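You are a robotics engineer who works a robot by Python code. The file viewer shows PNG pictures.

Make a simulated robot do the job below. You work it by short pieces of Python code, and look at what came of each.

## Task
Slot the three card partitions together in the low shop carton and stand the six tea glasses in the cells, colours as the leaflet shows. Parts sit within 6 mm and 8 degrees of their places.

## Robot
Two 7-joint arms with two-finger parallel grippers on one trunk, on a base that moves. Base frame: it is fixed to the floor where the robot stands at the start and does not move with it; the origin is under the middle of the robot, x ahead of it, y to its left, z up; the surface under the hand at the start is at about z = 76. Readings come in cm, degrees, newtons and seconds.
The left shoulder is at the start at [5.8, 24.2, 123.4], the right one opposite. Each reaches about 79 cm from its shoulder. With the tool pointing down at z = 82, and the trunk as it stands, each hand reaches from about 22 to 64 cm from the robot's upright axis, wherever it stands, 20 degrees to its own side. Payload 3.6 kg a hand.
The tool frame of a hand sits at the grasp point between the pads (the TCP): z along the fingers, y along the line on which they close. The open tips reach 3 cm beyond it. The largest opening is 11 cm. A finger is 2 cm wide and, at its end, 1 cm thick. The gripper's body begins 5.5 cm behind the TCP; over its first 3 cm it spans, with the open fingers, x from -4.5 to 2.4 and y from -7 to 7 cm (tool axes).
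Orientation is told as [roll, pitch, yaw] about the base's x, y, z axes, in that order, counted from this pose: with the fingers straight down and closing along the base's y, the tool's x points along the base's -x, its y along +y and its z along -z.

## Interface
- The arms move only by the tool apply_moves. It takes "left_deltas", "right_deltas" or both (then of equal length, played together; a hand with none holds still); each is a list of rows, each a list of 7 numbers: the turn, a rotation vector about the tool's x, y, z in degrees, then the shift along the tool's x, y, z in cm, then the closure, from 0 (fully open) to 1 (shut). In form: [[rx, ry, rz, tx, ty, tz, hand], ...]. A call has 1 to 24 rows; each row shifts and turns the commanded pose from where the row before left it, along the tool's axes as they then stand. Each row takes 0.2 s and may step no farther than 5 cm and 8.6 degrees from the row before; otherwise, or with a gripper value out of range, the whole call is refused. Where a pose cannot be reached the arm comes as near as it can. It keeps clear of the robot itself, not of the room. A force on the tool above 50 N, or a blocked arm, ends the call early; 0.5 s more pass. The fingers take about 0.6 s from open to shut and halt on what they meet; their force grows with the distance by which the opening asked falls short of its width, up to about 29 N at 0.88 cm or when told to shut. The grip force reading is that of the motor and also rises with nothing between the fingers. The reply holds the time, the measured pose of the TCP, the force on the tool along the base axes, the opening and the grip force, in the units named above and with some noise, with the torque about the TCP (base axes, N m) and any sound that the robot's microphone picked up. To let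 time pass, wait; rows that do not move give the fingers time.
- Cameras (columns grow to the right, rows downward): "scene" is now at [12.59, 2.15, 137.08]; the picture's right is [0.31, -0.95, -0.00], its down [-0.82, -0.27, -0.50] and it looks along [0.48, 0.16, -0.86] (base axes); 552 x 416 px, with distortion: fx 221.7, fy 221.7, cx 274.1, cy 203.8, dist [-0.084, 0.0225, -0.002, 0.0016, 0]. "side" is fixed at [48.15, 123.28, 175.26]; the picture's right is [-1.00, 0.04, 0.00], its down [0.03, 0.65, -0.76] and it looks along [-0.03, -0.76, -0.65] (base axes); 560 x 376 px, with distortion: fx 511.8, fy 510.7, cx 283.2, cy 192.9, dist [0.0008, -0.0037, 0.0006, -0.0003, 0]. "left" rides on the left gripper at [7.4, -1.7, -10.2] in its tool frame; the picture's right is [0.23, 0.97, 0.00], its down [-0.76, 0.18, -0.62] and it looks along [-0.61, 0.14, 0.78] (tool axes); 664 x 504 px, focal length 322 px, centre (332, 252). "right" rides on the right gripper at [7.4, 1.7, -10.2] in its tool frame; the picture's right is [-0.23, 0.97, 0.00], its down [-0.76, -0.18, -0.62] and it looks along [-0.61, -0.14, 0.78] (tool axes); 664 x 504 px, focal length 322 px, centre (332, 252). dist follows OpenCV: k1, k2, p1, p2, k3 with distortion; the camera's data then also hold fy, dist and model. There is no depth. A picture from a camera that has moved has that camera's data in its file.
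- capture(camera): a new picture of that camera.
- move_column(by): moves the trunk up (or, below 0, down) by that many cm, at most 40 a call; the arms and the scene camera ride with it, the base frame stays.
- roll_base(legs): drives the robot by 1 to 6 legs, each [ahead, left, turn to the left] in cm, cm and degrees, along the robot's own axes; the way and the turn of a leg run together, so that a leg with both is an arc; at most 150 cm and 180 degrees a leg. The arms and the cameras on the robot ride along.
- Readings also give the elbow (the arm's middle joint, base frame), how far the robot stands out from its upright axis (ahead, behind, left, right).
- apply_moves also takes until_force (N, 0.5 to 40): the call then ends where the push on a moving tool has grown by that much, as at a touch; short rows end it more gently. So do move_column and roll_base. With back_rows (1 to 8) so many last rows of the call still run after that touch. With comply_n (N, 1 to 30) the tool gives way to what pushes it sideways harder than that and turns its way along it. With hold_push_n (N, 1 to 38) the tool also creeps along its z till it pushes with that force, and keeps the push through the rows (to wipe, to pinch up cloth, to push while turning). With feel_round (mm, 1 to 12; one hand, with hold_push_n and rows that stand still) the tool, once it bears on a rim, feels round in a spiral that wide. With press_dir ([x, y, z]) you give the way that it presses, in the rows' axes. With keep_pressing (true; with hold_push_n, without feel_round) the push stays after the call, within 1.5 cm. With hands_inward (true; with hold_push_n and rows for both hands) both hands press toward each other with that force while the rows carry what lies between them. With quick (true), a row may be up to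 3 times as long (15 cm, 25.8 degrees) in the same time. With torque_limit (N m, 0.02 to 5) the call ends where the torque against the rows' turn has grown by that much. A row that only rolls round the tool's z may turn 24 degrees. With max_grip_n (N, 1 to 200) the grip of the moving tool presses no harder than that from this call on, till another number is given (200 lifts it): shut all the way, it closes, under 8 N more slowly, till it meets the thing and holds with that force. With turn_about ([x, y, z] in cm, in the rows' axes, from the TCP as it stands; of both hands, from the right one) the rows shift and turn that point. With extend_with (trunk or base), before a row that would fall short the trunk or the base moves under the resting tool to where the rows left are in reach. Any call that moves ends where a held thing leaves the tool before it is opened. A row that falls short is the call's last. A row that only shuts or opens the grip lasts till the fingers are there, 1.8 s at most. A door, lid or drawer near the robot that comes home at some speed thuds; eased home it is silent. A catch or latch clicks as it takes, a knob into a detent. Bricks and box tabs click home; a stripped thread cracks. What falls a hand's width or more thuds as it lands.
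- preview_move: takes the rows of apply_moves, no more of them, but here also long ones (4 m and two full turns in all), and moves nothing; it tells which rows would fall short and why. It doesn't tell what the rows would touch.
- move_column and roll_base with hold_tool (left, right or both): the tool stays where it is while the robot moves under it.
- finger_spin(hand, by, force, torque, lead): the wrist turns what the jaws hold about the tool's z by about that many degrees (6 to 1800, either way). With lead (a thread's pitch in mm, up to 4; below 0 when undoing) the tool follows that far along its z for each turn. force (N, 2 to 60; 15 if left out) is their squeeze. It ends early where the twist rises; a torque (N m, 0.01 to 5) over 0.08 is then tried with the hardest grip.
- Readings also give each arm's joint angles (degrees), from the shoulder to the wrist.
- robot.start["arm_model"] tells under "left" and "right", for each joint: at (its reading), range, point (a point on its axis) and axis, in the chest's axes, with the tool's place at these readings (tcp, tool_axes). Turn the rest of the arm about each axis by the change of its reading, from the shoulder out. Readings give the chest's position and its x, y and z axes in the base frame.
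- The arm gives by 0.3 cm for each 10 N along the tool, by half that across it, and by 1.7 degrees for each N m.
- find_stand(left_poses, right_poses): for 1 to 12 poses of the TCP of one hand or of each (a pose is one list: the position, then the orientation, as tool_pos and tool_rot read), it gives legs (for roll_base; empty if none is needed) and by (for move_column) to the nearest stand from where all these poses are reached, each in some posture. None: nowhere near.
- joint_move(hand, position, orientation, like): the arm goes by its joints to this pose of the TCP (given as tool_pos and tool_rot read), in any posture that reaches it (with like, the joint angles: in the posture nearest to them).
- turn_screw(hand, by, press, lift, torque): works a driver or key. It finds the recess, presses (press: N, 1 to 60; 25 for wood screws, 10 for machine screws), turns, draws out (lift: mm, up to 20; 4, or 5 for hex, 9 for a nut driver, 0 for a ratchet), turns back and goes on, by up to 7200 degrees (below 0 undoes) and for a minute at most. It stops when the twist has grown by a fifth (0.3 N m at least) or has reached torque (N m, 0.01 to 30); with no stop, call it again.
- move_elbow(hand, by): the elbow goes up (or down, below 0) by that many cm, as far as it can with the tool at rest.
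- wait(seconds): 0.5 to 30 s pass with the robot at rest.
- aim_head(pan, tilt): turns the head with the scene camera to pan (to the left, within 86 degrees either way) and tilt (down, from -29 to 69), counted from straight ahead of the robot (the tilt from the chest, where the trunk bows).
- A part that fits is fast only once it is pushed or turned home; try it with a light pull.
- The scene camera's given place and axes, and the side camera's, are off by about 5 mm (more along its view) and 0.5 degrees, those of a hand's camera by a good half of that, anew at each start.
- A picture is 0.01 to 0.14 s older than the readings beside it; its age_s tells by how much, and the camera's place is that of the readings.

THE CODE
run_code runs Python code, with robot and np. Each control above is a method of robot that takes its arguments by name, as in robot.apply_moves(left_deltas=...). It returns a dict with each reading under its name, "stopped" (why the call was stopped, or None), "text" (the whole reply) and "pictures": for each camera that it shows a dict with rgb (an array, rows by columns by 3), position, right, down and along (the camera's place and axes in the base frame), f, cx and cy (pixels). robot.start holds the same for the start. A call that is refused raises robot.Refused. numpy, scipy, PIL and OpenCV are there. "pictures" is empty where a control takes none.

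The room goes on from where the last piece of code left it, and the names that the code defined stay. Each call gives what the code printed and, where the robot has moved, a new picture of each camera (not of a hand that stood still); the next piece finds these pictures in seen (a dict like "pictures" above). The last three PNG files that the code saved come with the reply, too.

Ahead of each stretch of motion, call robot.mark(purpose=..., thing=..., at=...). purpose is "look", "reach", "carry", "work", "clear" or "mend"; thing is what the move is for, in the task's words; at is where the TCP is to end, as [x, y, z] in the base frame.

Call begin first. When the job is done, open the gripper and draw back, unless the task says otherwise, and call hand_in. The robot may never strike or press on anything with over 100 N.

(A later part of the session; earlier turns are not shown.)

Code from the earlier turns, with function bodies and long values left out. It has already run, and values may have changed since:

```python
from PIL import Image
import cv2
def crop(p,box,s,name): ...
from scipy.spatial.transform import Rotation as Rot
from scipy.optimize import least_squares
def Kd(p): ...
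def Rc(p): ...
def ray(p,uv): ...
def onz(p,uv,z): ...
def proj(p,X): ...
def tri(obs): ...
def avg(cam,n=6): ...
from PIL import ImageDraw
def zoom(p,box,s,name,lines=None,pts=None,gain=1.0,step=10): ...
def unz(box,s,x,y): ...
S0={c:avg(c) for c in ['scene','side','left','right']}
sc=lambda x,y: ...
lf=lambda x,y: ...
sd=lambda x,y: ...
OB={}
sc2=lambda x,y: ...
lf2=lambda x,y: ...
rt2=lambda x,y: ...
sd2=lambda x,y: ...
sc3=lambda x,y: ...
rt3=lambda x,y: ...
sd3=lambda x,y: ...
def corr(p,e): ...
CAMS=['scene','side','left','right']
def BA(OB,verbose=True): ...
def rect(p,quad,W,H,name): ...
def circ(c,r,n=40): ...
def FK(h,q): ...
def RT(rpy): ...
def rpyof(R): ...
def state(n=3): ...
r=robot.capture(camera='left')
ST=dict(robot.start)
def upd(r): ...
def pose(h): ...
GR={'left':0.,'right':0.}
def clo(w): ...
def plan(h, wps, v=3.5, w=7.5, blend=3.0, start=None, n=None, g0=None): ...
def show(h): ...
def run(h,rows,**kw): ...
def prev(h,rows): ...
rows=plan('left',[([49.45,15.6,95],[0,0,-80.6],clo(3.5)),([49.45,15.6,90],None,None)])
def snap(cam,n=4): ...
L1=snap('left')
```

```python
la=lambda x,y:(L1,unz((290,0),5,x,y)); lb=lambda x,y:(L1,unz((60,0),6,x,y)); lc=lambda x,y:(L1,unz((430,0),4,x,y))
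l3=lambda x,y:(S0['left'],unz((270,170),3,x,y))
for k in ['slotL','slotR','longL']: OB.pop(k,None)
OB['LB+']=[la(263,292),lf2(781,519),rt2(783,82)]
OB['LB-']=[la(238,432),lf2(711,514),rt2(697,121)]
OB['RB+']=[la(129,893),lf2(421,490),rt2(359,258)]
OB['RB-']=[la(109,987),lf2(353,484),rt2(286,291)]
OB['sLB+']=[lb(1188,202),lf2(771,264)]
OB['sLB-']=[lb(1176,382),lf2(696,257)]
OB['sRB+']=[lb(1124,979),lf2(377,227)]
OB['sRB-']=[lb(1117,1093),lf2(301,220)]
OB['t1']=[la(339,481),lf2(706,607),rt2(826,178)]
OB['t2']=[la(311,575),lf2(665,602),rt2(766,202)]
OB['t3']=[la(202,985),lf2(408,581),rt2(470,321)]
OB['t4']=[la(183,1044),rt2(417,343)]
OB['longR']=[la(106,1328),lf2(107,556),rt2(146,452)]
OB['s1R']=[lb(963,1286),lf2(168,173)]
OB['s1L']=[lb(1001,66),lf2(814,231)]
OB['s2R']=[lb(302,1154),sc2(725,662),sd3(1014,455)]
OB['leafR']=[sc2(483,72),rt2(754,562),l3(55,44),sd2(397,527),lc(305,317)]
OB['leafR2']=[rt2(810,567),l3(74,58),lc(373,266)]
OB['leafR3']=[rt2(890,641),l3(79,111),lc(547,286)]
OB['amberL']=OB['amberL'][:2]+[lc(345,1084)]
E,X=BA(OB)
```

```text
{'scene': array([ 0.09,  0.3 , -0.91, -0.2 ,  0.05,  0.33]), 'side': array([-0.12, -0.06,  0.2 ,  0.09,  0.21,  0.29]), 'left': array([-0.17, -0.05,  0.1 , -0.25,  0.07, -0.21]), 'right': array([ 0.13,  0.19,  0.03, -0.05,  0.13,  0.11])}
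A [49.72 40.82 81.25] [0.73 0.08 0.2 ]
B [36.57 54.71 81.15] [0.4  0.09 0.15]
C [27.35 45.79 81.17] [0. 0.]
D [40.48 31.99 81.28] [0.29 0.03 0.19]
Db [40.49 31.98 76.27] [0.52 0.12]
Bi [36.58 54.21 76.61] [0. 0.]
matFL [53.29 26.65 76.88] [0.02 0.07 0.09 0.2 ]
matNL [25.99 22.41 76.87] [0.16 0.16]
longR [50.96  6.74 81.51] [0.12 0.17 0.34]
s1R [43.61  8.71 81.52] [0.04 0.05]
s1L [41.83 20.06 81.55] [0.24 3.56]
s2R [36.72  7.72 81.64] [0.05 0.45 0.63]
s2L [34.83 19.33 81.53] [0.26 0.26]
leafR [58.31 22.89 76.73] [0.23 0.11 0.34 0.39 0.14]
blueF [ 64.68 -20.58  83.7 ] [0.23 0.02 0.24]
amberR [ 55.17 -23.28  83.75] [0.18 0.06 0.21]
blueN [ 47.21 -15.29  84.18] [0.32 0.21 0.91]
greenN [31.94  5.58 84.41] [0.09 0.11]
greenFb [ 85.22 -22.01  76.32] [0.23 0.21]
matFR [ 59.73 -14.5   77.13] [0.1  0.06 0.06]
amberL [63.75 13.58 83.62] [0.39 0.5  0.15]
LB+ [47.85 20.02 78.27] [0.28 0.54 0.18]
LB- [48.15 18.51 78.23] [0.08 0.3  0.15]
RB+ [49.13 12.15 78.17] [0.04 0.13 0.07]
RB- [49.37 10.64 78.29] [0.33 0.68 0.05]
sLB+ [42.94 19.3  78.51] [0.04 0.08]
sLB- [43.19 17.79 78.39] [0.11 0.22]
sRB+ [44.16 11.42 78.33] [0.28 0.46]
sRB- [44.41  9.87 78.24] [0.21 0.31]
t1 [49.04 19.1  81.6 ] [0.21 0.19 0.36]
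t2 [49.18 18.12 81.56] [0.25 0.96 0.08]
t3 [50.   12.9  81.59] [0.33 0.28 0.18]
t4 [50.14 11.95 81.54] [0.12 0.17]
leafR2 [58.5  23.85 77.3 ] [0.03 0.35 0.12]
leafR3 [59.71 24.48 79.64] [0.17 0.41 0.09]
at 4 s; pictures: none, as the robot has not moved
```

```python
C0={c:corr(S0[c],E[c]) for c in CAMS}
cc=lambda p:corr(p,E[p['cam']])
def onplane(p,uv,P0,n):
    o,r=ray(p,uv); return o+r*((np.array(P0)-o)@n)/(r@n)
def dirs(a): a=np.radians(a); return np.array([np.cos(a),np.sin(a),0]),np.array([-np.sin(a),np.cos(a),0])
nP,uP=dirs(8.85)
def ortho(p,P0,e1,e2,r1,r2,s,name=None,gain=1.3):
    a=np.arange(r1[0],r1[1],1/s)+0.5/s; b=np.arange(r2[0],r2[1],1/s)+0.5/s
    A,B=np.meshgrid(a,b[::-1]); W=np.array(P0)+A[...,None]*e1+B[...,None]*e2
    uv=proj(p,W.reshape(-1,3)).reshape(A.shape+(2,)).astype(np.float32)
    im=cv2.remap(p['rgb'],uv[...,0],uv[...,1],cv2.INTER_CUBIC)
    im=Image.fromarray(np.clip(255*(im/255.)**(1/gain),0,255).astype(np.uint8)); d=ImageDraw.Draw(im)
    for i in range(int(np.ceil(r1[0])),int(r1[1])+1):
        d.text(((i-r1[0])*s+2,2),str(i),fill=(255,255,0))
        for j in range(int(np.ceil(r2[0])),int(r2[1])+1):
            x,y=(i-r1[0])*s,(r2[1]-j)*s; d.line([(x-2,y),(x+2,y)],fill=(255,0,0)); d.line([(x,y-2),(x,y+2)],fill=(255,0,0))
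    for j in range(int(np.ceil(r2[0])),int(r2[1])+1): d.text((2,(r2[1]-j)*s),str(j),fill=(255,255,0))
    if name: im.save(name)
    return im
def stack(ims,name):
    W=max(i.width for i in ims); o=Image.new('RGB',(W,sum(i.height for i in ims))); y=0
    for i in ims: o.paste(i,(0,y)); y+=i.height
    o.save(name)
ez=np.array([0,0,1.])
cL=np.array([49.59,15.52,81.57]); cS1=X['s1R']+uP*5.75; cS2=X['s2R']+uP*5.75; cS1[2]=cS2[2]=81.57
print(cS1,cS2,(cL-cS1)@nP,(cL-cS1)@uP,(cL-cS2)@nP,(cL-cS2)@uP)
stack([ortho(cc(L1),cS2+nP*.175,uP,ez,(-10,10),(-5.5,1),60),ortho(C0['right'],cL-nP*.175,uP,ez,(-10,10),(-5.5,1),60),ortho(C0['left'],cL-nP*.175,uP,ez,(-10,10),(-5.5,1),60)],'a.png')
stack([ortho(cc(p),c,uP,-nP,(-10,10),(-1,1),60) for p,c in [(L1,cL),(S0['left'],cL),(S0['right'],cL),(L1,cS1),(S0['left'],cS1),(L1,cS2)]],'b.png')
cC=np.mean([X[k] for k in 'ABCD'],0); print(cC); wC,uC=dirs(43.55)
ortho(C0['left'],cC,-uC,wC,(-11,11),(-8,8),60,'c.png');
```

```text
[42.72 14.39 81.57] [35.83 13.4  81.57] 6.960707677711199 0.056476670267078685 13.919096905171983 -0.0231405079682628
[38.53 43.33 81.21]
at 4 s; pictures: a.png, b.png, c.png
```

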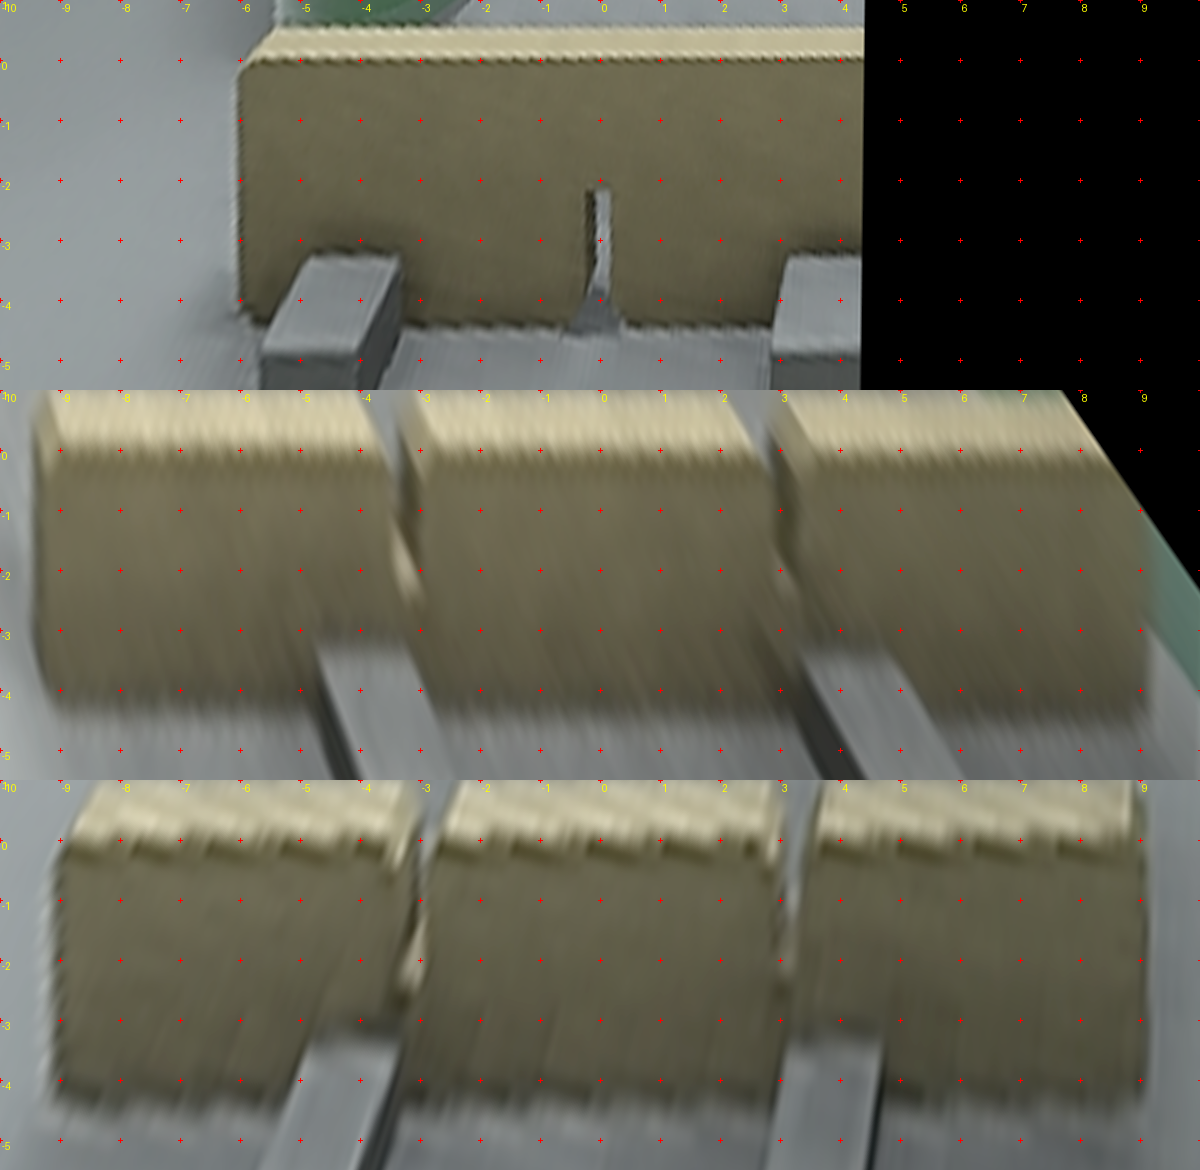

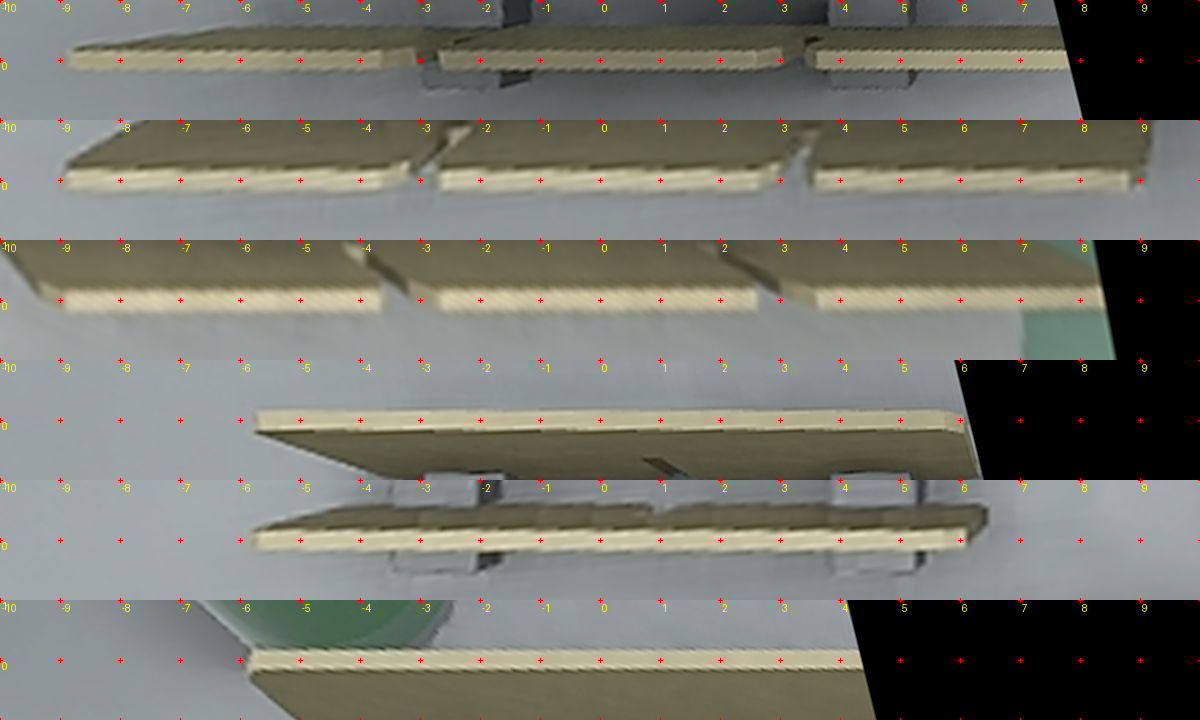

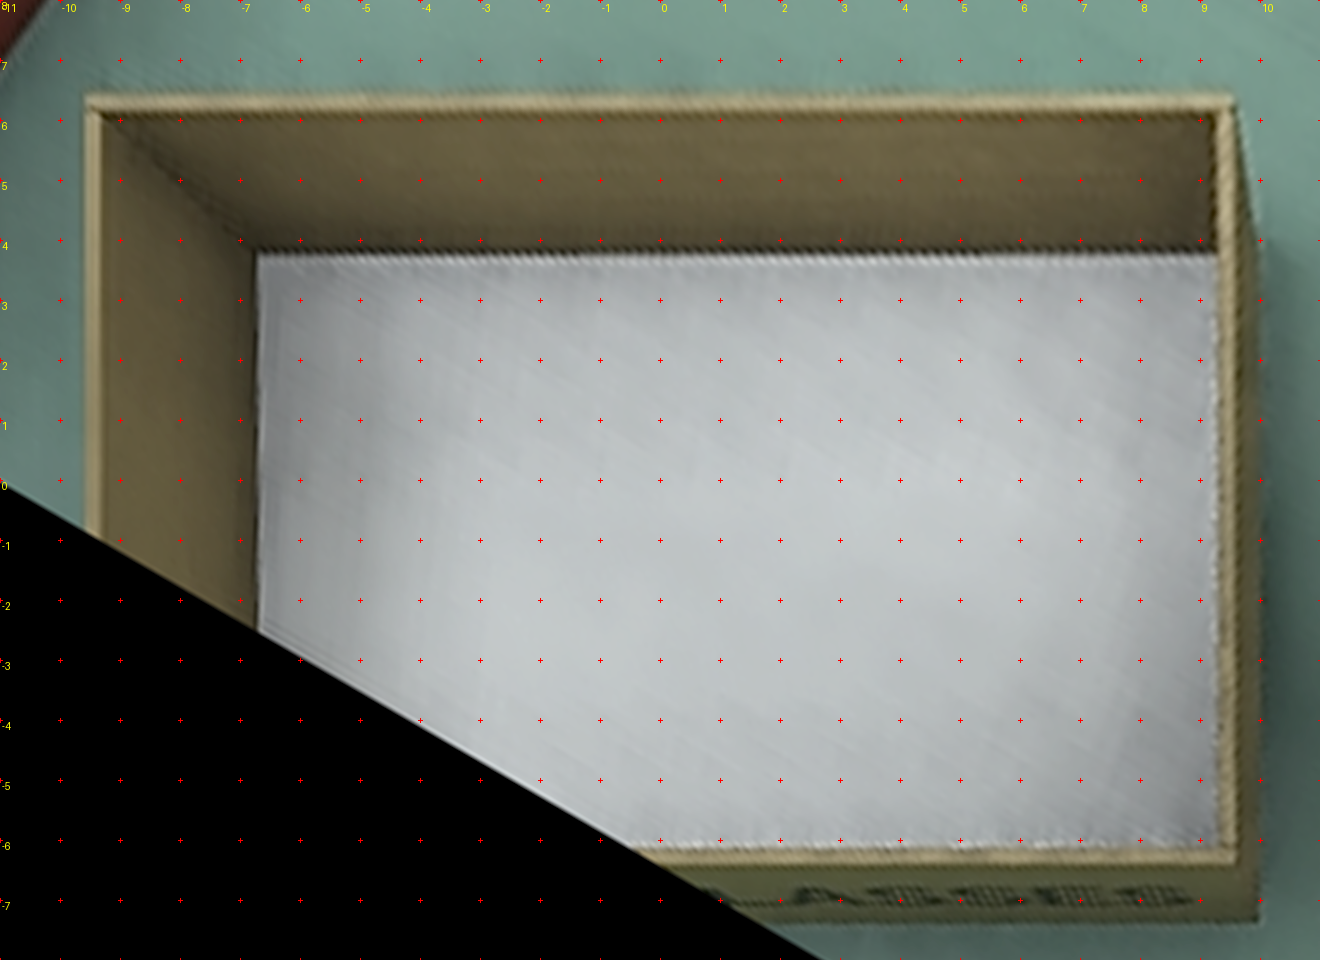

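```python
cL=np.array([49.59,15.49,81.57]); cC=np.array([38.54,43.34,81.21])
gL=np.array([49.59,15.49,81.8])
robot.mark(purpose='reach',thing='long card partition',at=list(gL))
run('left',plan('left',[(gL,[0,0,-81.15],clo(2.0))],v=2.2))
L2=snap('left')
zoom(L2,(200,0,520,340),3,'a.png',step=20,gain=1.3)
```

```text
left stop: None pos [49.71, 15.48, 81.77] rot [-0.2, 0.2, -81.3] F [-0.3, 0.0, 0.1] M [0.02, 0.0, 0.03] w 2.14 gf 0.0 
  q [48.7, 21.9, -56.1, 78.7, 81.6, -110.9, -2.3] elbow [27.28, 33.25, 102.38] chest [4.01, 0.06, 123.49] t 5.3
at 5 s; pictures: scene, left, side, a.png
```

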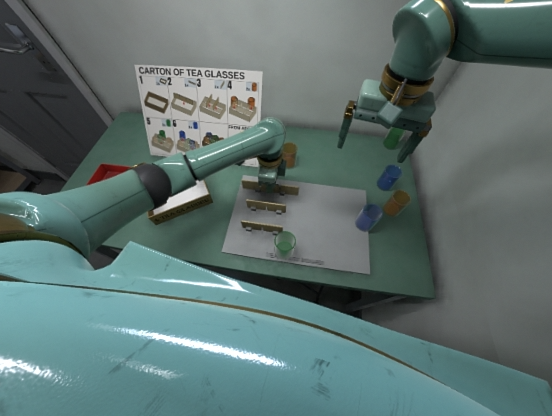

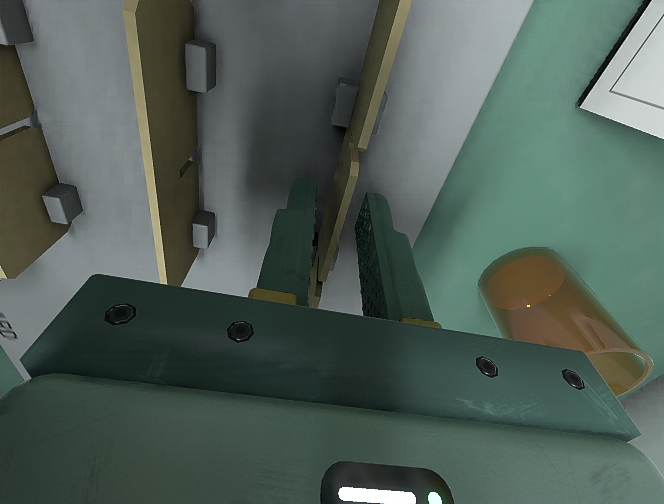

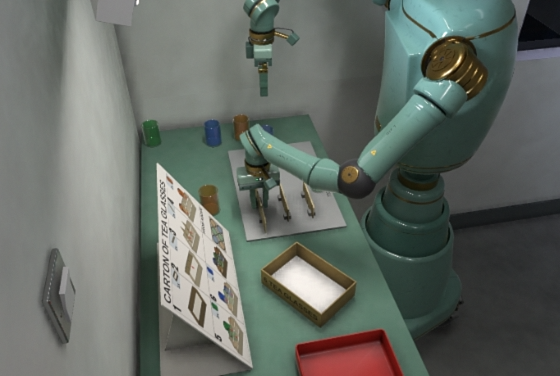

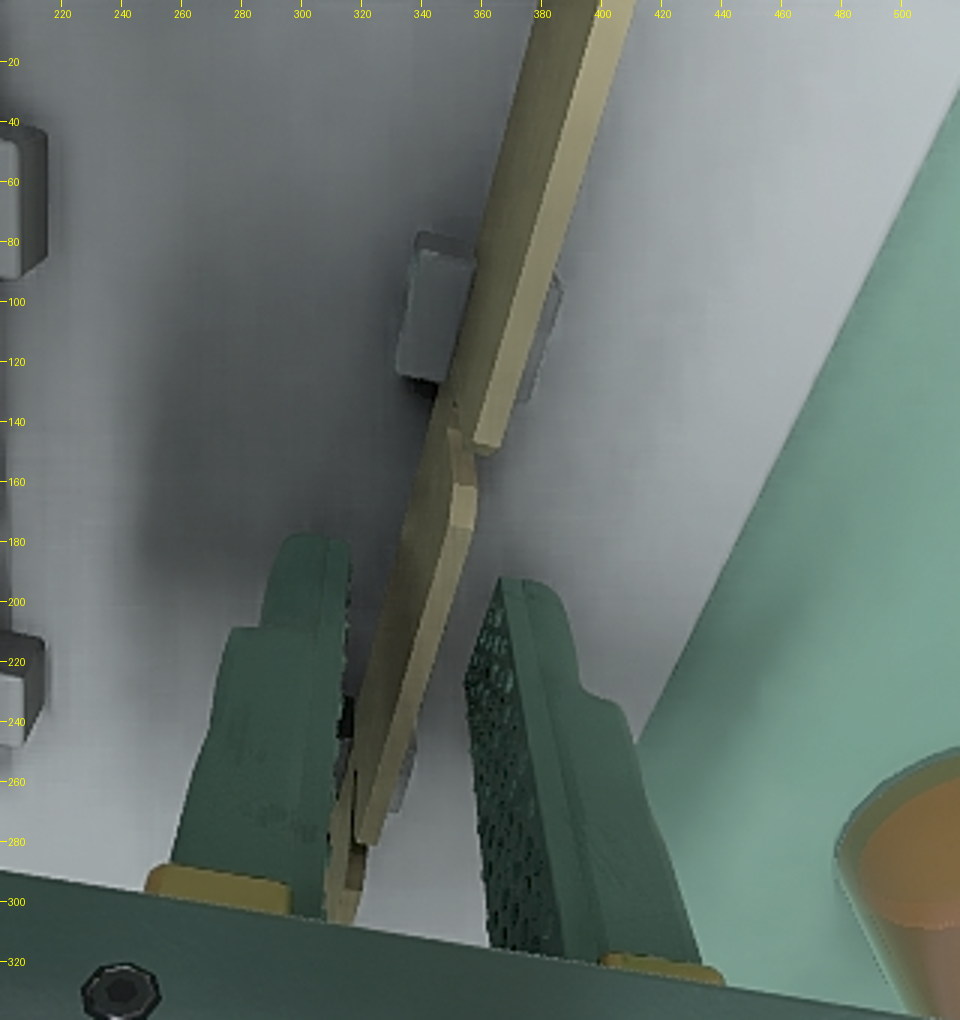

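```python
ld=lambda x,y:(L2,unz((200,0),3,x,y))
OB['t1'].append(ld(487,445)); OB['t2'].append(ld(461,528)); OB['t3'].append(ld(366,843))
OB['LB+'].append(ld(413,249)); OB['LB-'].append(ld(396,372)); OB.pop('s1L')
OB['leafR'].append((L2,(579.5,106.5)))
E,X=BA(OB)
def intool(p):
    q=dict(cc(p)); t,R=p['tool']; M=R.T@Rc(q); q['position']=R.T@(q['position']-t); q['right'],q['down'],q['along']=M.T; return q
q=intool(L2); print(q['position'],Rc(q))
for xy in [(351,541),(500,578),(464,683)]: print(onz(q,ld(*xy)[1],3.0))
q1=intool(L1)
for xy in [(57,888),(456,977),(392,1155)]: print(onz(q1,la(*xy)[1],3.0))
for xy in [(487,445),(461,528),(366,843),(617,0)]: print(onz(q,ld(*xy)[1],0.2))
```

```text
{'scene': array([ 0.03,  0.29, -0.89, -0.15,  0.04,  0.34]), 'side': array([-0.13, -0.05,  0.09,  0.07,  0.19,  0.33]), 'left': array([-0.06, -0.27, -0.01, -0.71,  0.02, -0.22]), 'right': array([ 0.21,  0.22,  0.05, -0.05,  0.12,  0.14])}
A [49.78 40.93 81.27] [0.74 0.08 0.2 ]
B [36.62 54.8  81.14] [0.36 0.08 0.15]
C [27.4  45.88 81.16] [0.01 0.01]
D [40.52 32.08 81.28] [0.33 0.04 0.14]
Db [40.58 32.09 76.21] [0.54 0.12]
Bi [36.67 54.36 76.52] [0.05 0.01]
matFL [53.38 26.74 76.88] [0.06 0.22 0.21 0.12]
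matNL [26.05 22.5  76.85] [0.16 0.16]
longR [51.01  6.81 81.53] [0.03 0.37 0.3 ]
s1R [43.64  8.79 81.51] [0.12 0.16]
s2R [36.75  7.81 81.65] [0.05 0.48 0.64]
s2L [34.89 19.41 81.51] [0.26 0.26]
leafR [58.37 22.95 76.72] [0.23 0.24 0.45 0.38 0.2  0.23]
blueF [ 64.73 -20.52  83.69] [0.21 0.01 0.24]
amberR [ 55.22 -23.22  83.74] [0.16 0.06 0.21]
blueN [ 47.25 -15.22  84.17] [0.32 0.21 0.91]
greenN [31.99  5.66 84.39] [0.09 0.1 ]
greenFb [ 85.28 -21.94  76.33] [0.23 0.22]
matFR [ 59.79 -14.43  77.12] [0.11 0.06 0.05]
amberL [63.81 13.69 83.66] [0.45 0.48 0.15]
LB+ [47.89 20.09 78.3 ] [0.24 0.77 0.33 0.42]
LB- [48.24 18.59 78.27] [0.4  0.56 0.13 0.56]
RB+ [49.19 12.22 78.18] [0.06 0.16 0.13]
RB- [49.43 10.71 78.3 ] [0.41 0.8  0.04]
sLB+ [43.   19.39 78.46] [0.02 0.05]
sLB- [43.25 17.87 78.35] [0.08 0.17]
sRB+ [44.21 11.51 78.34] [0.19 0.29]
sRB- [44.47  9.97 78.28] [0.08 0.11]
t1 [49.1  19.2  81.58] [0.4  0.34 0.29 0.15]
t2 [49.24 18.2  81.57] [0.37 1.   0.18 0.4 ]
t3 [50.05 12.99 81.53] [0.67 0.34 0.25 0.31]
t4 [50.21 12.03 81.53] [0.11 0.16]
leafR2 [58.57 23.92 77.31] [0.05 0.38 0.18]
leafR3 [59.77 24.57 79.62] [0.05 0.89 0.2 ]
[  7.47  -1.9  -10.15] [[ 0.23 -0.75 -0.62]
 [ 0.97  0.18  0.14]
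 [ 0.   -0.63  0.77]]
[ 0.89 -1.08  3.  ]
[0.82 1.25 3.  ]
[-1.19  1.25  3.  ]
[ 0.99 -1.73  3.  ]
[0.97 1.98 3.  ]
[-1.08  2.01  3.  ]
[ 3.76 -0.04  0.2 ]
[ 2.75 -0.05  0.2 ]
[-2.47 -0.05  0.2 ]
[ 7.69 -0.07  0.2 ]
at 5 s; pictures: none, as the robot has not moved
```

```python
run('left',[[0,0,0,0.08,-0.12,0,clo(1.0)],[0,0,0,0,0,0,1.0]])
L3=snap('left')
zoom(L3,(200,0,520,340),3,'a.png',step=20,gain=1.3)
```

```text
left stop: None pos [49.69, 15.44, 81.68] rot [-0.2, 0.2, -81.3] F [-0.5, -1.1, 0.2] M [0.04, -0.04, -0.02] w 0.25 gf 28.8 
  q [48.6, 22.1, -56.1, 79.1, 81.7, -111.0, -2.1] elbow [27.33, 33.51, 102.3] chest [4.0, 0.07, 123.49] t 5.7
at 6 s; pictures: scene, left, side, a.png
```

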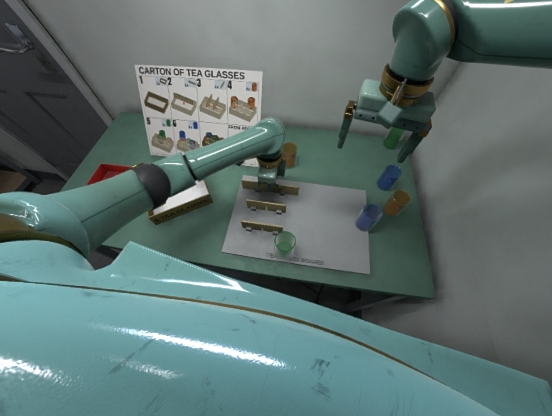

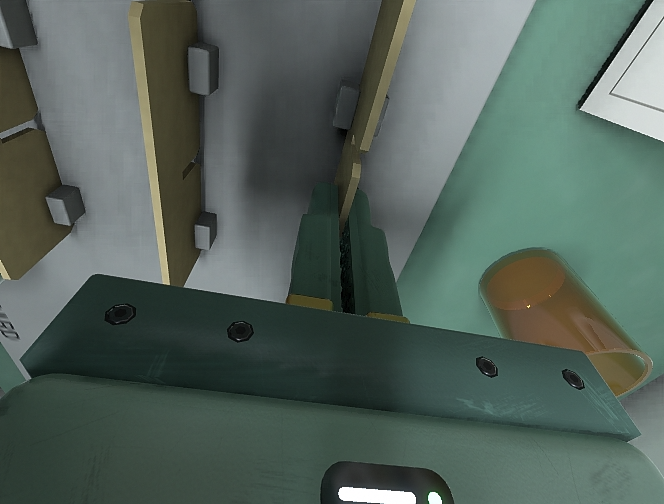

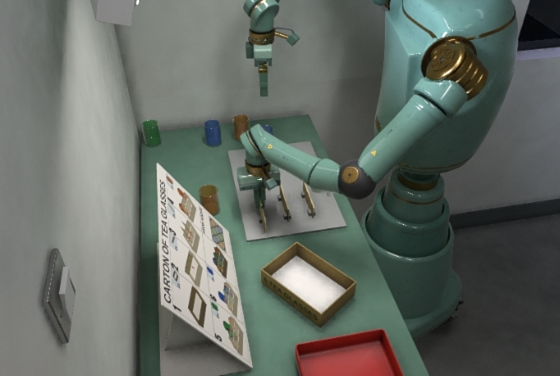

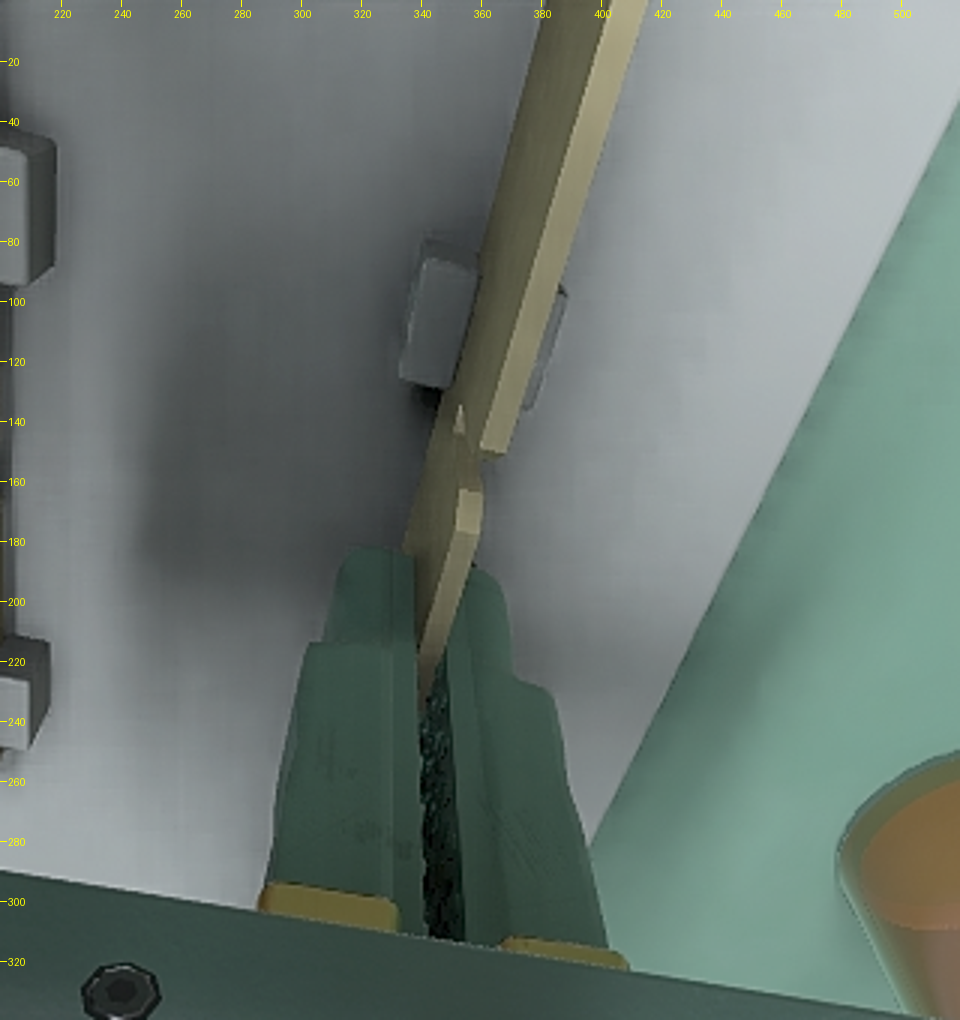

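```python
cC=np.mean([X[k] for k in 'ABCD'],0); print(cC)
tg=cC-uC*0.16; tg[2]=87.6
p,_=pose('left')
rows=plan('left',[(p+[0,0,7.5],None,None),(tg+[0,0,2.2],[-0.2,0.2,-46.6],None),(tg,None,None)],v=3.0,blend=2.0)
prev('left',rows)
robot.mark(purpose='carry',thing='long card partition',at=[tg[0],tg[1],81.2])
run('left',rows)
L4=snap('left'); Sc4=snap('scene'); Sd4=snap('side')
zoom(L4,(0,0,664,360),2,'a.png',step=50,gain=1.3)
ortho(cc(L4),cC,-uC,wC,(-11,11),(-8,8),60,'b.png');
zoom(Sd4,(250,212,366,336),8,'c.png',gain=1.2)
```

```text
[38.58 43.42 81.21]
15 rows: every row is in reach
left stop: None pos [38.44, 43.19, 87.46] rot [-0.1, 0.0, -46.5] F [0.1, 0.0, 0.0] M [0.05, -0.05, -0.02] w 0.25 gf 28.9 
  q [25.5, 71.1, -37.0, 104.8, 96.8, -94.8, 8.0] elbow [11.93, 53.01, 113.16] chest [3.99, 0.07, 123.52] t 9.2
at 9 s; pictures: scene, left, side, a.png, b.png, c.png
```

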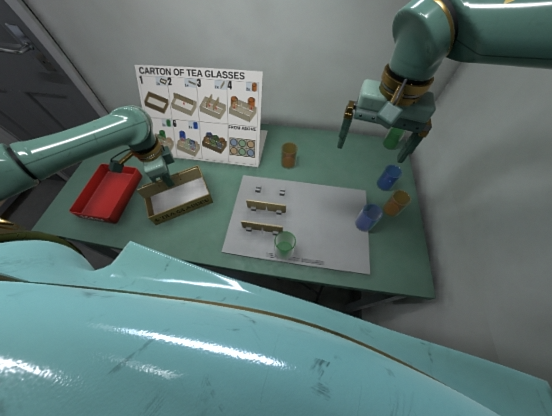

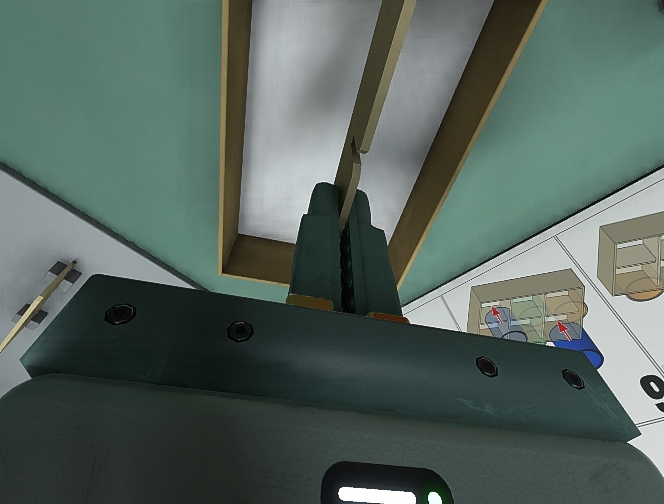

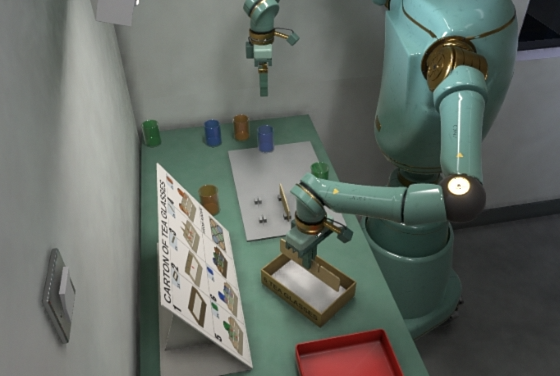

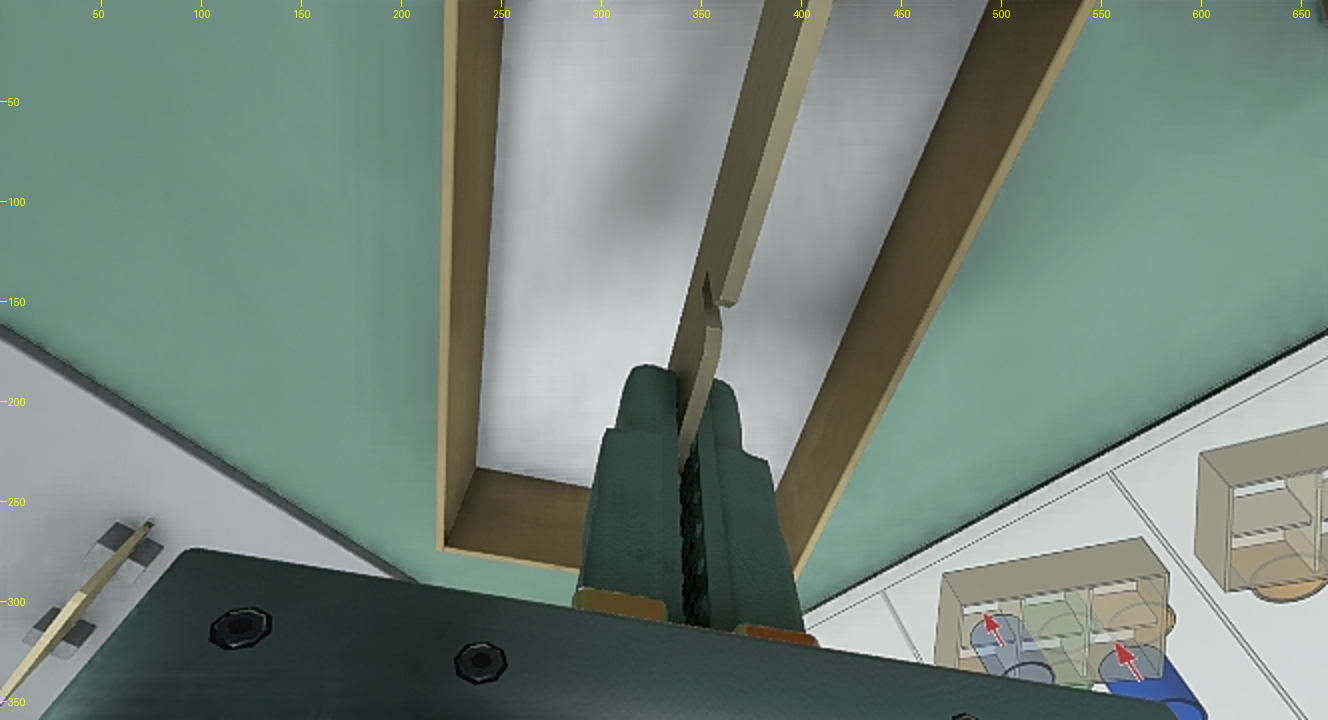

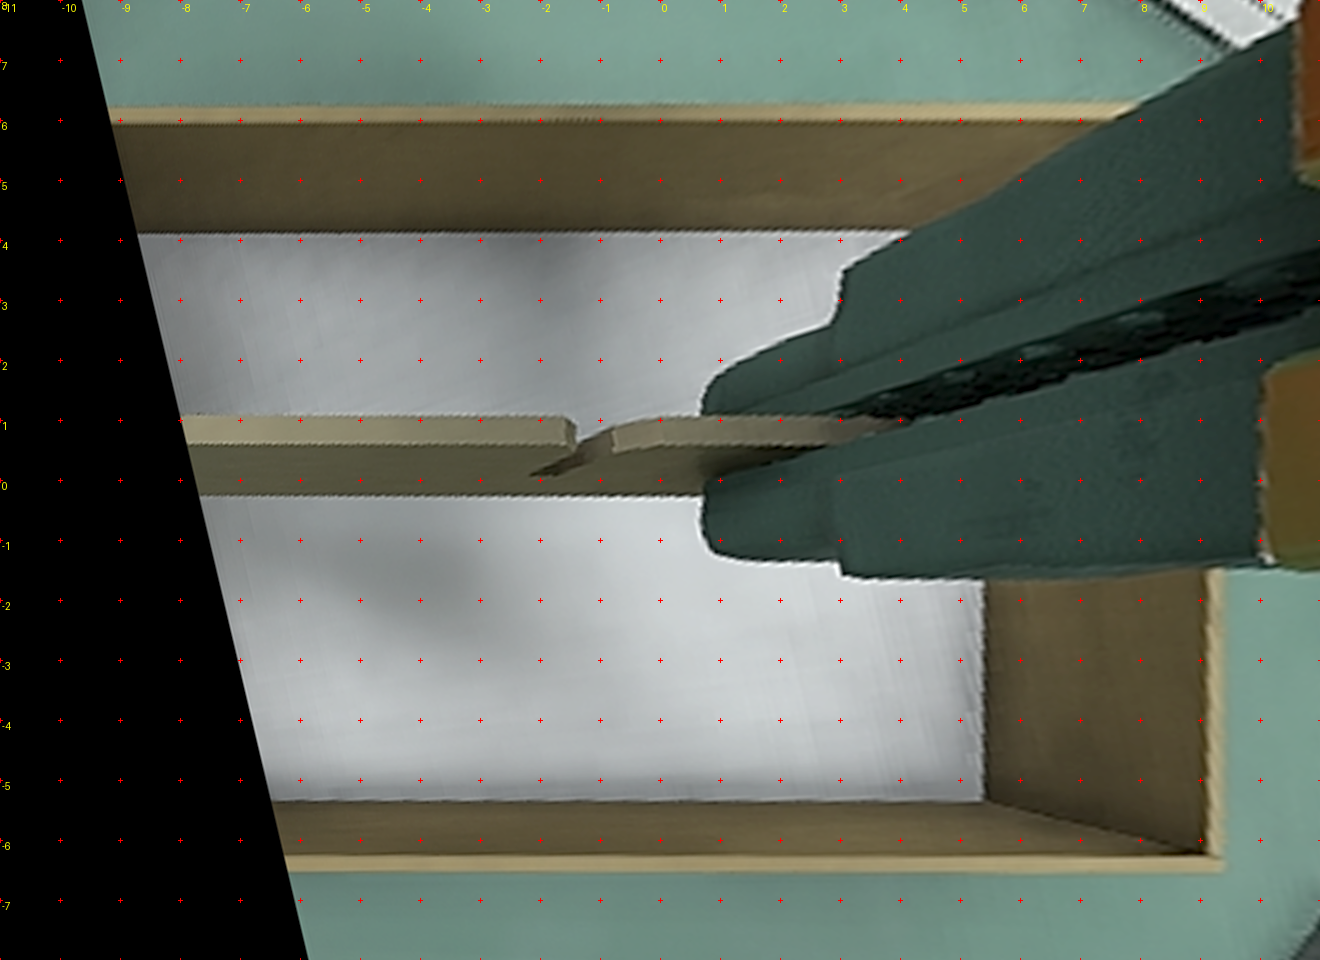

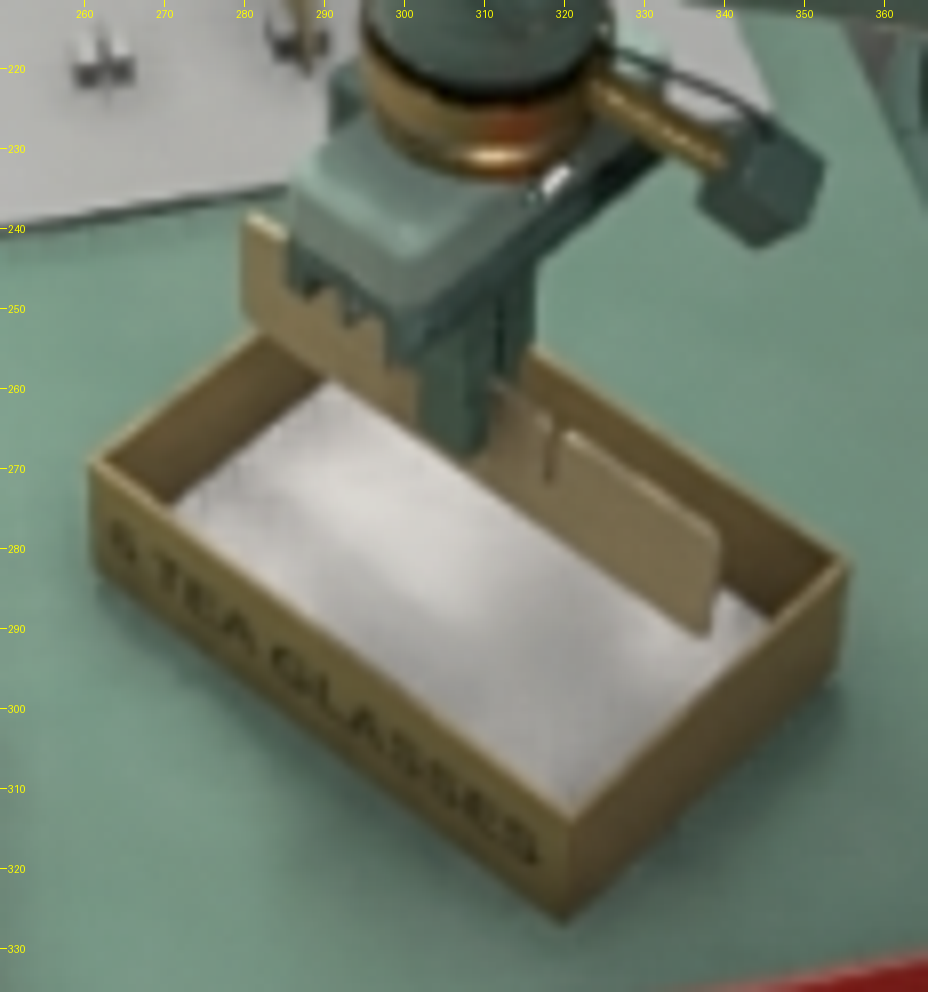

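```python
from scipy.ndimage import map_coordinates, gaussian_filter1d
def edgepts(p,A,B,n=8,srch=2.5,pol=0):
    # subpixel edge points near the projection of segment AB; pol: sign of brightness change along image normal (0 any)
    g=p['rgb'].astype(float).mean(2); out=[]
    for t in (np.arange(n)+0.5)/n:
        a,b=proj(p,[A+(B-A)*(t-0.5/n),A+(B-A)*(t+0.5/n)]); d=b-a; nn=np.array([-d[1],d[0]])/np.linalg.norm(d)
        if min(a.min(),b.min())<3 or max(a[0],b[0])>g.shape[1]-4 or max(a[1],b[1])>g.shape[0]-4: continue
        if np.ndim(pol)==1:
            m=A+(B-A)*t; s=np.sign((proj(p,m+0.05*pol)[0]-proj(p,m)[0])@nn)
        o=np.arange(-srch-2,srch+2.01,0.1); pts=a+np.linspace(0,1,15)[:,None,None]*d+o[None,:,None]*nn
        pr=map_coordinates(g,[pts[...,1],pts[...,0]],order=1,mode='nearest').mean(0)
        gr=gaussian_filter1d(pr,5,order=1); gr=gr*s if np.ndim(pol)==1 else abs(gr)
        gr[abs(o)>srch]=-1e9; i=gr.argmax()
        if abs(o[i])<srch-0.15: out.append((a+b)/2+o[i]*nn)
    return np.array(out)
def cart(v,u,w,z):
    W,U=dirs(v['th']); return np.array([v['cx'],v['cy'],0])+u*U+w*W+z*ez
def cedge(v,name,r=(-1,1)):
    side,kind=name[:2],name[2:]; s=1 if side[1]=='+' else -1
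    off={'o':v['t'],'i':0,'f':0,'b':v['t']}[kind]; z={'o':v['zt'],'i':v['zt'],'f':v['zf'],'b':v['zb']}[kind]
    if side[0]=='w': return cart(v,r[0],s*(v['b']+off),z),cart(v,r[1],s*(v['b']+off),z)
    return cart(v,s*(v['a']+off),r[0],z),cart(v,s*(v['a']+off),r[1],z)
V=dict(cx=38.58,cy=43.42,th=43.55,a=9.3,b=6.15,t=0.28,zt=81.21,zf=76.6,zb=76.3)
LINES=[]
def addcart(p,v,spec,srch=2.5):
    W,U=dirs(v['th'])
    for name,r in spec:
        out=(W if name[0]=='w' else U)*(1 if name[1]=='+' else -1)
        pol={'o':-out,'i':out,'f':-out,'b':out}[name[2]]
        pts=edgepts(cc(p),*cedge(v,name,r),n=6,pol=pol,srch=srch)
        if len(pts): LINES.append((p,(lambda v,name=name,r=r:cedge(v,name,r)),pts,name))
        else: print('none',name)
addcart(S0['left'],V,[('w+o',(-8,8)),('w+i',(-8,8)),('w+f',(-7,8)),('u+o',(0,5.5)),('u+i',(0,5.5)),('u+f',(0,5.5)),('u-o',(-5,2)),('w-o',(-8.5,-1)),('w-b',(-8.5,-1))])
v4=dict(V); d=0.2*uC-0.115*wC; v4['cx']+=d[0]; v4['cy']+=d[1]
addcart(L4,v4,[('w+o',(-6,8)),('w+i',(-6,8)),('w+f',(-6,8)),('w-o',(-8.5,5.5)),('w-i',(-8.5,5.5)),('w-f',(-8.5,5.5)),('u-o',(-5.7,-2)),('u-i',(-5.7,-2)),('u-f',(-5.7,-2))],srch=3)
le=lambda x,y:(L4,unz((0,0),2,x,y))
def linres(p,A,B,pts):
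    a,b=proj(p,[A,B]); d=b-a; return (pts-a)@np.array([-d[1],d[0]])/np.linalg.norm(d)
def toolcam(p,e):
    q=dict(corr(p,e)); t,R=p['tool']; M=R.T@Rc(q); q['position']=R.T@(q['position']-t); q['right'],q['down'],q['along']=M.T; return q
for p in (L1,L2,L3,L4): q=toolcam(p,np.zeros(6)); print(q['position'],q['along']*100)
qt=intool(L4); ey=np.array([0,1.,0])
TL=[(+1,0,edgepts(qt,np.array([4.2,.19,.12]),np.array([7.2,.19,.12]),6,4)),(-1,0,edgepts(qt,np.array([4.2,-.13,.12]),np.array([7.2,-.13,.12]),6,4,ey)),(-1,4.43,edgepts(qt,np.array([1.5,-.13,4.55]),np.array([7.2,-.13,4.55]),6,4,-ey))]
print([len(t[2]) for t in TL])
def BA2(OB,LINES,V,verbose=True,sp=0.03,sr=0.05):
    ks=list(OB); vk=list(V)
    views=[]
    for o in list(OB.values())+[[(l[0],0)] for l in LINES]:
        for p,_ in o:
            if not any(p is w for w in views): views.append(p)
    idx=lambda p:[i for i,w in enumerate(views) if w is p][0]
    nv=len(views); i1=24+6*nv; i2=i1+len(vk); i3=i2+3
    x0=np.concatenate([np.concatenate([E[c] for c in CAMS]),np.zeros(6*nv),[V[k] for k in vk],[0.16,0.12,2.9]]+[tri([(cc(p),uv) for p,uv in OB[k]])[0] for k in ks])
    sig=np.array([.5,.5,.8,.5,.5,.5]*2+[.25,.25,.3,.3,.3,.3]*2)
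    po=[[(i,uv) for i,k in enumerate(ks) for p,uv in OB[k] if p is w] for w in views]
    li=[idx(l[0]) for l in LINES]
    def f(x,rep=False):
        r=[x[:24]/sig,x[24:i1]/np.tile([sp]*3+[sr]*3,nv)]
        v=dict(zip(vk,x[i1:i2])); XX=x[i3:].reshape(-1,3); cs=[]
        for i,w in enumerate(views):
            j=CAMS.index(w['cam']); c=corr(w,x[6*j:6*j+6]+x[24+6*i:30+6*i]); cs.append(c)
            if po[i]:
                e=(proj(c,XX[[a for a,_ in po[i]]])-np.array([b for _,b in po[i]])).ravel(); r.append(e/0.45)
                if rep: print(w['cam'],'rms',np.sqrt((e**2).mean()).round(2),x[24+6*i:30+6*i])
        for (p,fn,pts,name),i in zip(LINES,li):
            e=linres(cs[i],*fn(v),pts); r.append(e/0.45)
            if rep: print(i,name,e.mean().round(2),e.std().round(2),end=' | ')
        for k,(su,sw,z,o) in dict(A=(-1,1,'zt',1),B=(1,1,'zt',1),C=(1,-1,'zt',1),D=(-1,-1,'zt',1),Db=(-1,-1,'zb',1),Bi=(1,1,'zf',0)).items():
            r.append((XX[ks.index(k)]-cart(v,su*(v['a']+o*v['t']),sw*(v['b']+o*v['t']),v[z]))/0.02)
        q=toolcam(L4,x[12:18]); ht,z0,zt=x[i2:i3]; r.append([(z0-0.12)/0.08,(zt-2.95)/0.15])
        for s,dz,pts in TL:
            e=linres(q,np.array([2,s*ht,z0+dz]),np.array([7,s*ht,z0+dz]),pts); r.append(e/1.5)
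            if rep: print('held',e.mean().round(2),end=' ')
        a,b=[onz(q,la(*xy)[1],zt) for xy in [(456,977),(392,1155)]]; r.append([(a[0]+b[0])/2/0.05])
        if rep: print('\n',x[i2:i3],a,b)
        return np.concatenate(r)
    s=least_squares(f,x0,loss='soft_l1',x_scale='jac',max_nfev=40); x=s.x
    En={c:x[6*j:6*j+6] for j,c in enumerate(CAMS)}; Vn=dict(zip(vk,x[i1:i2])); Xn=dict(zip(ks,x[i3:].reshape(-1,3)))
    if verbose: f(x,True); print(En); print({k:round(float(a),2) for k,a in Vn.items()},s.cost)
    return En,Vn,Xn
E,V,X=BA2(OB,LINES,V)
for k in ['t1','t2','t3','t4','s1R','s2R','matFL']: print(k,X[k])
qt=intool(L4)
zoom(L4,(330,125,390,195),12,'a.png',gain=1.3)
```

```text
[  7.38  -1.72 -10.27] [-60.66  14.01  78.26]
[  7.27  -1.79 -10.31] [-60.67  14.13  78.23]
[  7.45  -1.85 -10.37] [-60.77  14.04  78.17]
[  7.46  -1.92 -10.32] [-60.83  14.33  78.07]
[6, 6, 6]
scene rms 0.24 [ 0.  0. -0. -0. -0.  0.]
left rms 0.31 [-0.01  0.01  0.   -0.01 -0.01 -0.02]
side rms 0.28 [-0. -0. -0.  0.  0.  0.]
right rms 0.14 [0. 0. 0. 0. 0. 0.]
left rms 0.18 [-0.01  0.01  0.01 -0.01 -0.    0.01]
left rms 0.22 [-0.02 -0.06 -0.01  0.01 -0.01  0.  ]
1 w+o 0.0 0.07 | 1 w+i -0.05 0.05 | 1 w+f 0.07 0.03 | 1 u+o -0.09 0.03 | 1 u+i -0.04 0.06 | 1 u+f 0.16 0.11 | 1 u-o 0.06 0.05 | 1 w-o 0.02 0.03 | 1 w-b -0.06 0.04 | 6 w+o -0.31 0.58 | 6 w+i 0.14 0.1 | 6 w+f -0.05 0.09 | 6 w-o -0.12 0.09 | 6 w-i -0.01 0.11 | 6 w-f 0.11 0.03 | 6 u-o -0.13 0.08 | 6 u-i -0.01 0.12 | 6 u-f 0.14 0.06 | held -0.15 held 0.08 held -0.33 
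 [0.15 0.15 2.83] [0.99 1.86 2.83] [-1.03  1.89  2.83]
{'scene': array([ 0.22,  0.28, -0.95, -0.23, -0.02,  0.17]), 'side': array([-0.06, -0.03, -0.18,  0.06,  0.15,  0.13]), 'left': array([-0.01, -0.1 ,  0.11, -0.31,  0.02, -0.48]), 'right': array([0.12, 0.34, 0.16, 0.02, 0.17, 0.01])}
{'cx': 38.51, 'cy': 43.38, 'th': 43.81, 'a': 9.32, 'b': 6.17, 't': 0.25, 'zt': 81.05, 'zf': 76.2, 'zb': 75.89} 34.85658142275523
t1 [49.15 19.12 81.48]
t2 [49.29 18.12 81.47]
t3 [50.12 12.91 81.42]
t4 [50.28 11.94 81.44]
s1R [43.72  8.68 81.44]
s2R [36.79  7.63 81.55]
matFL [53.39 26.71 76.72]
at 9 s; pictures: a.png
```

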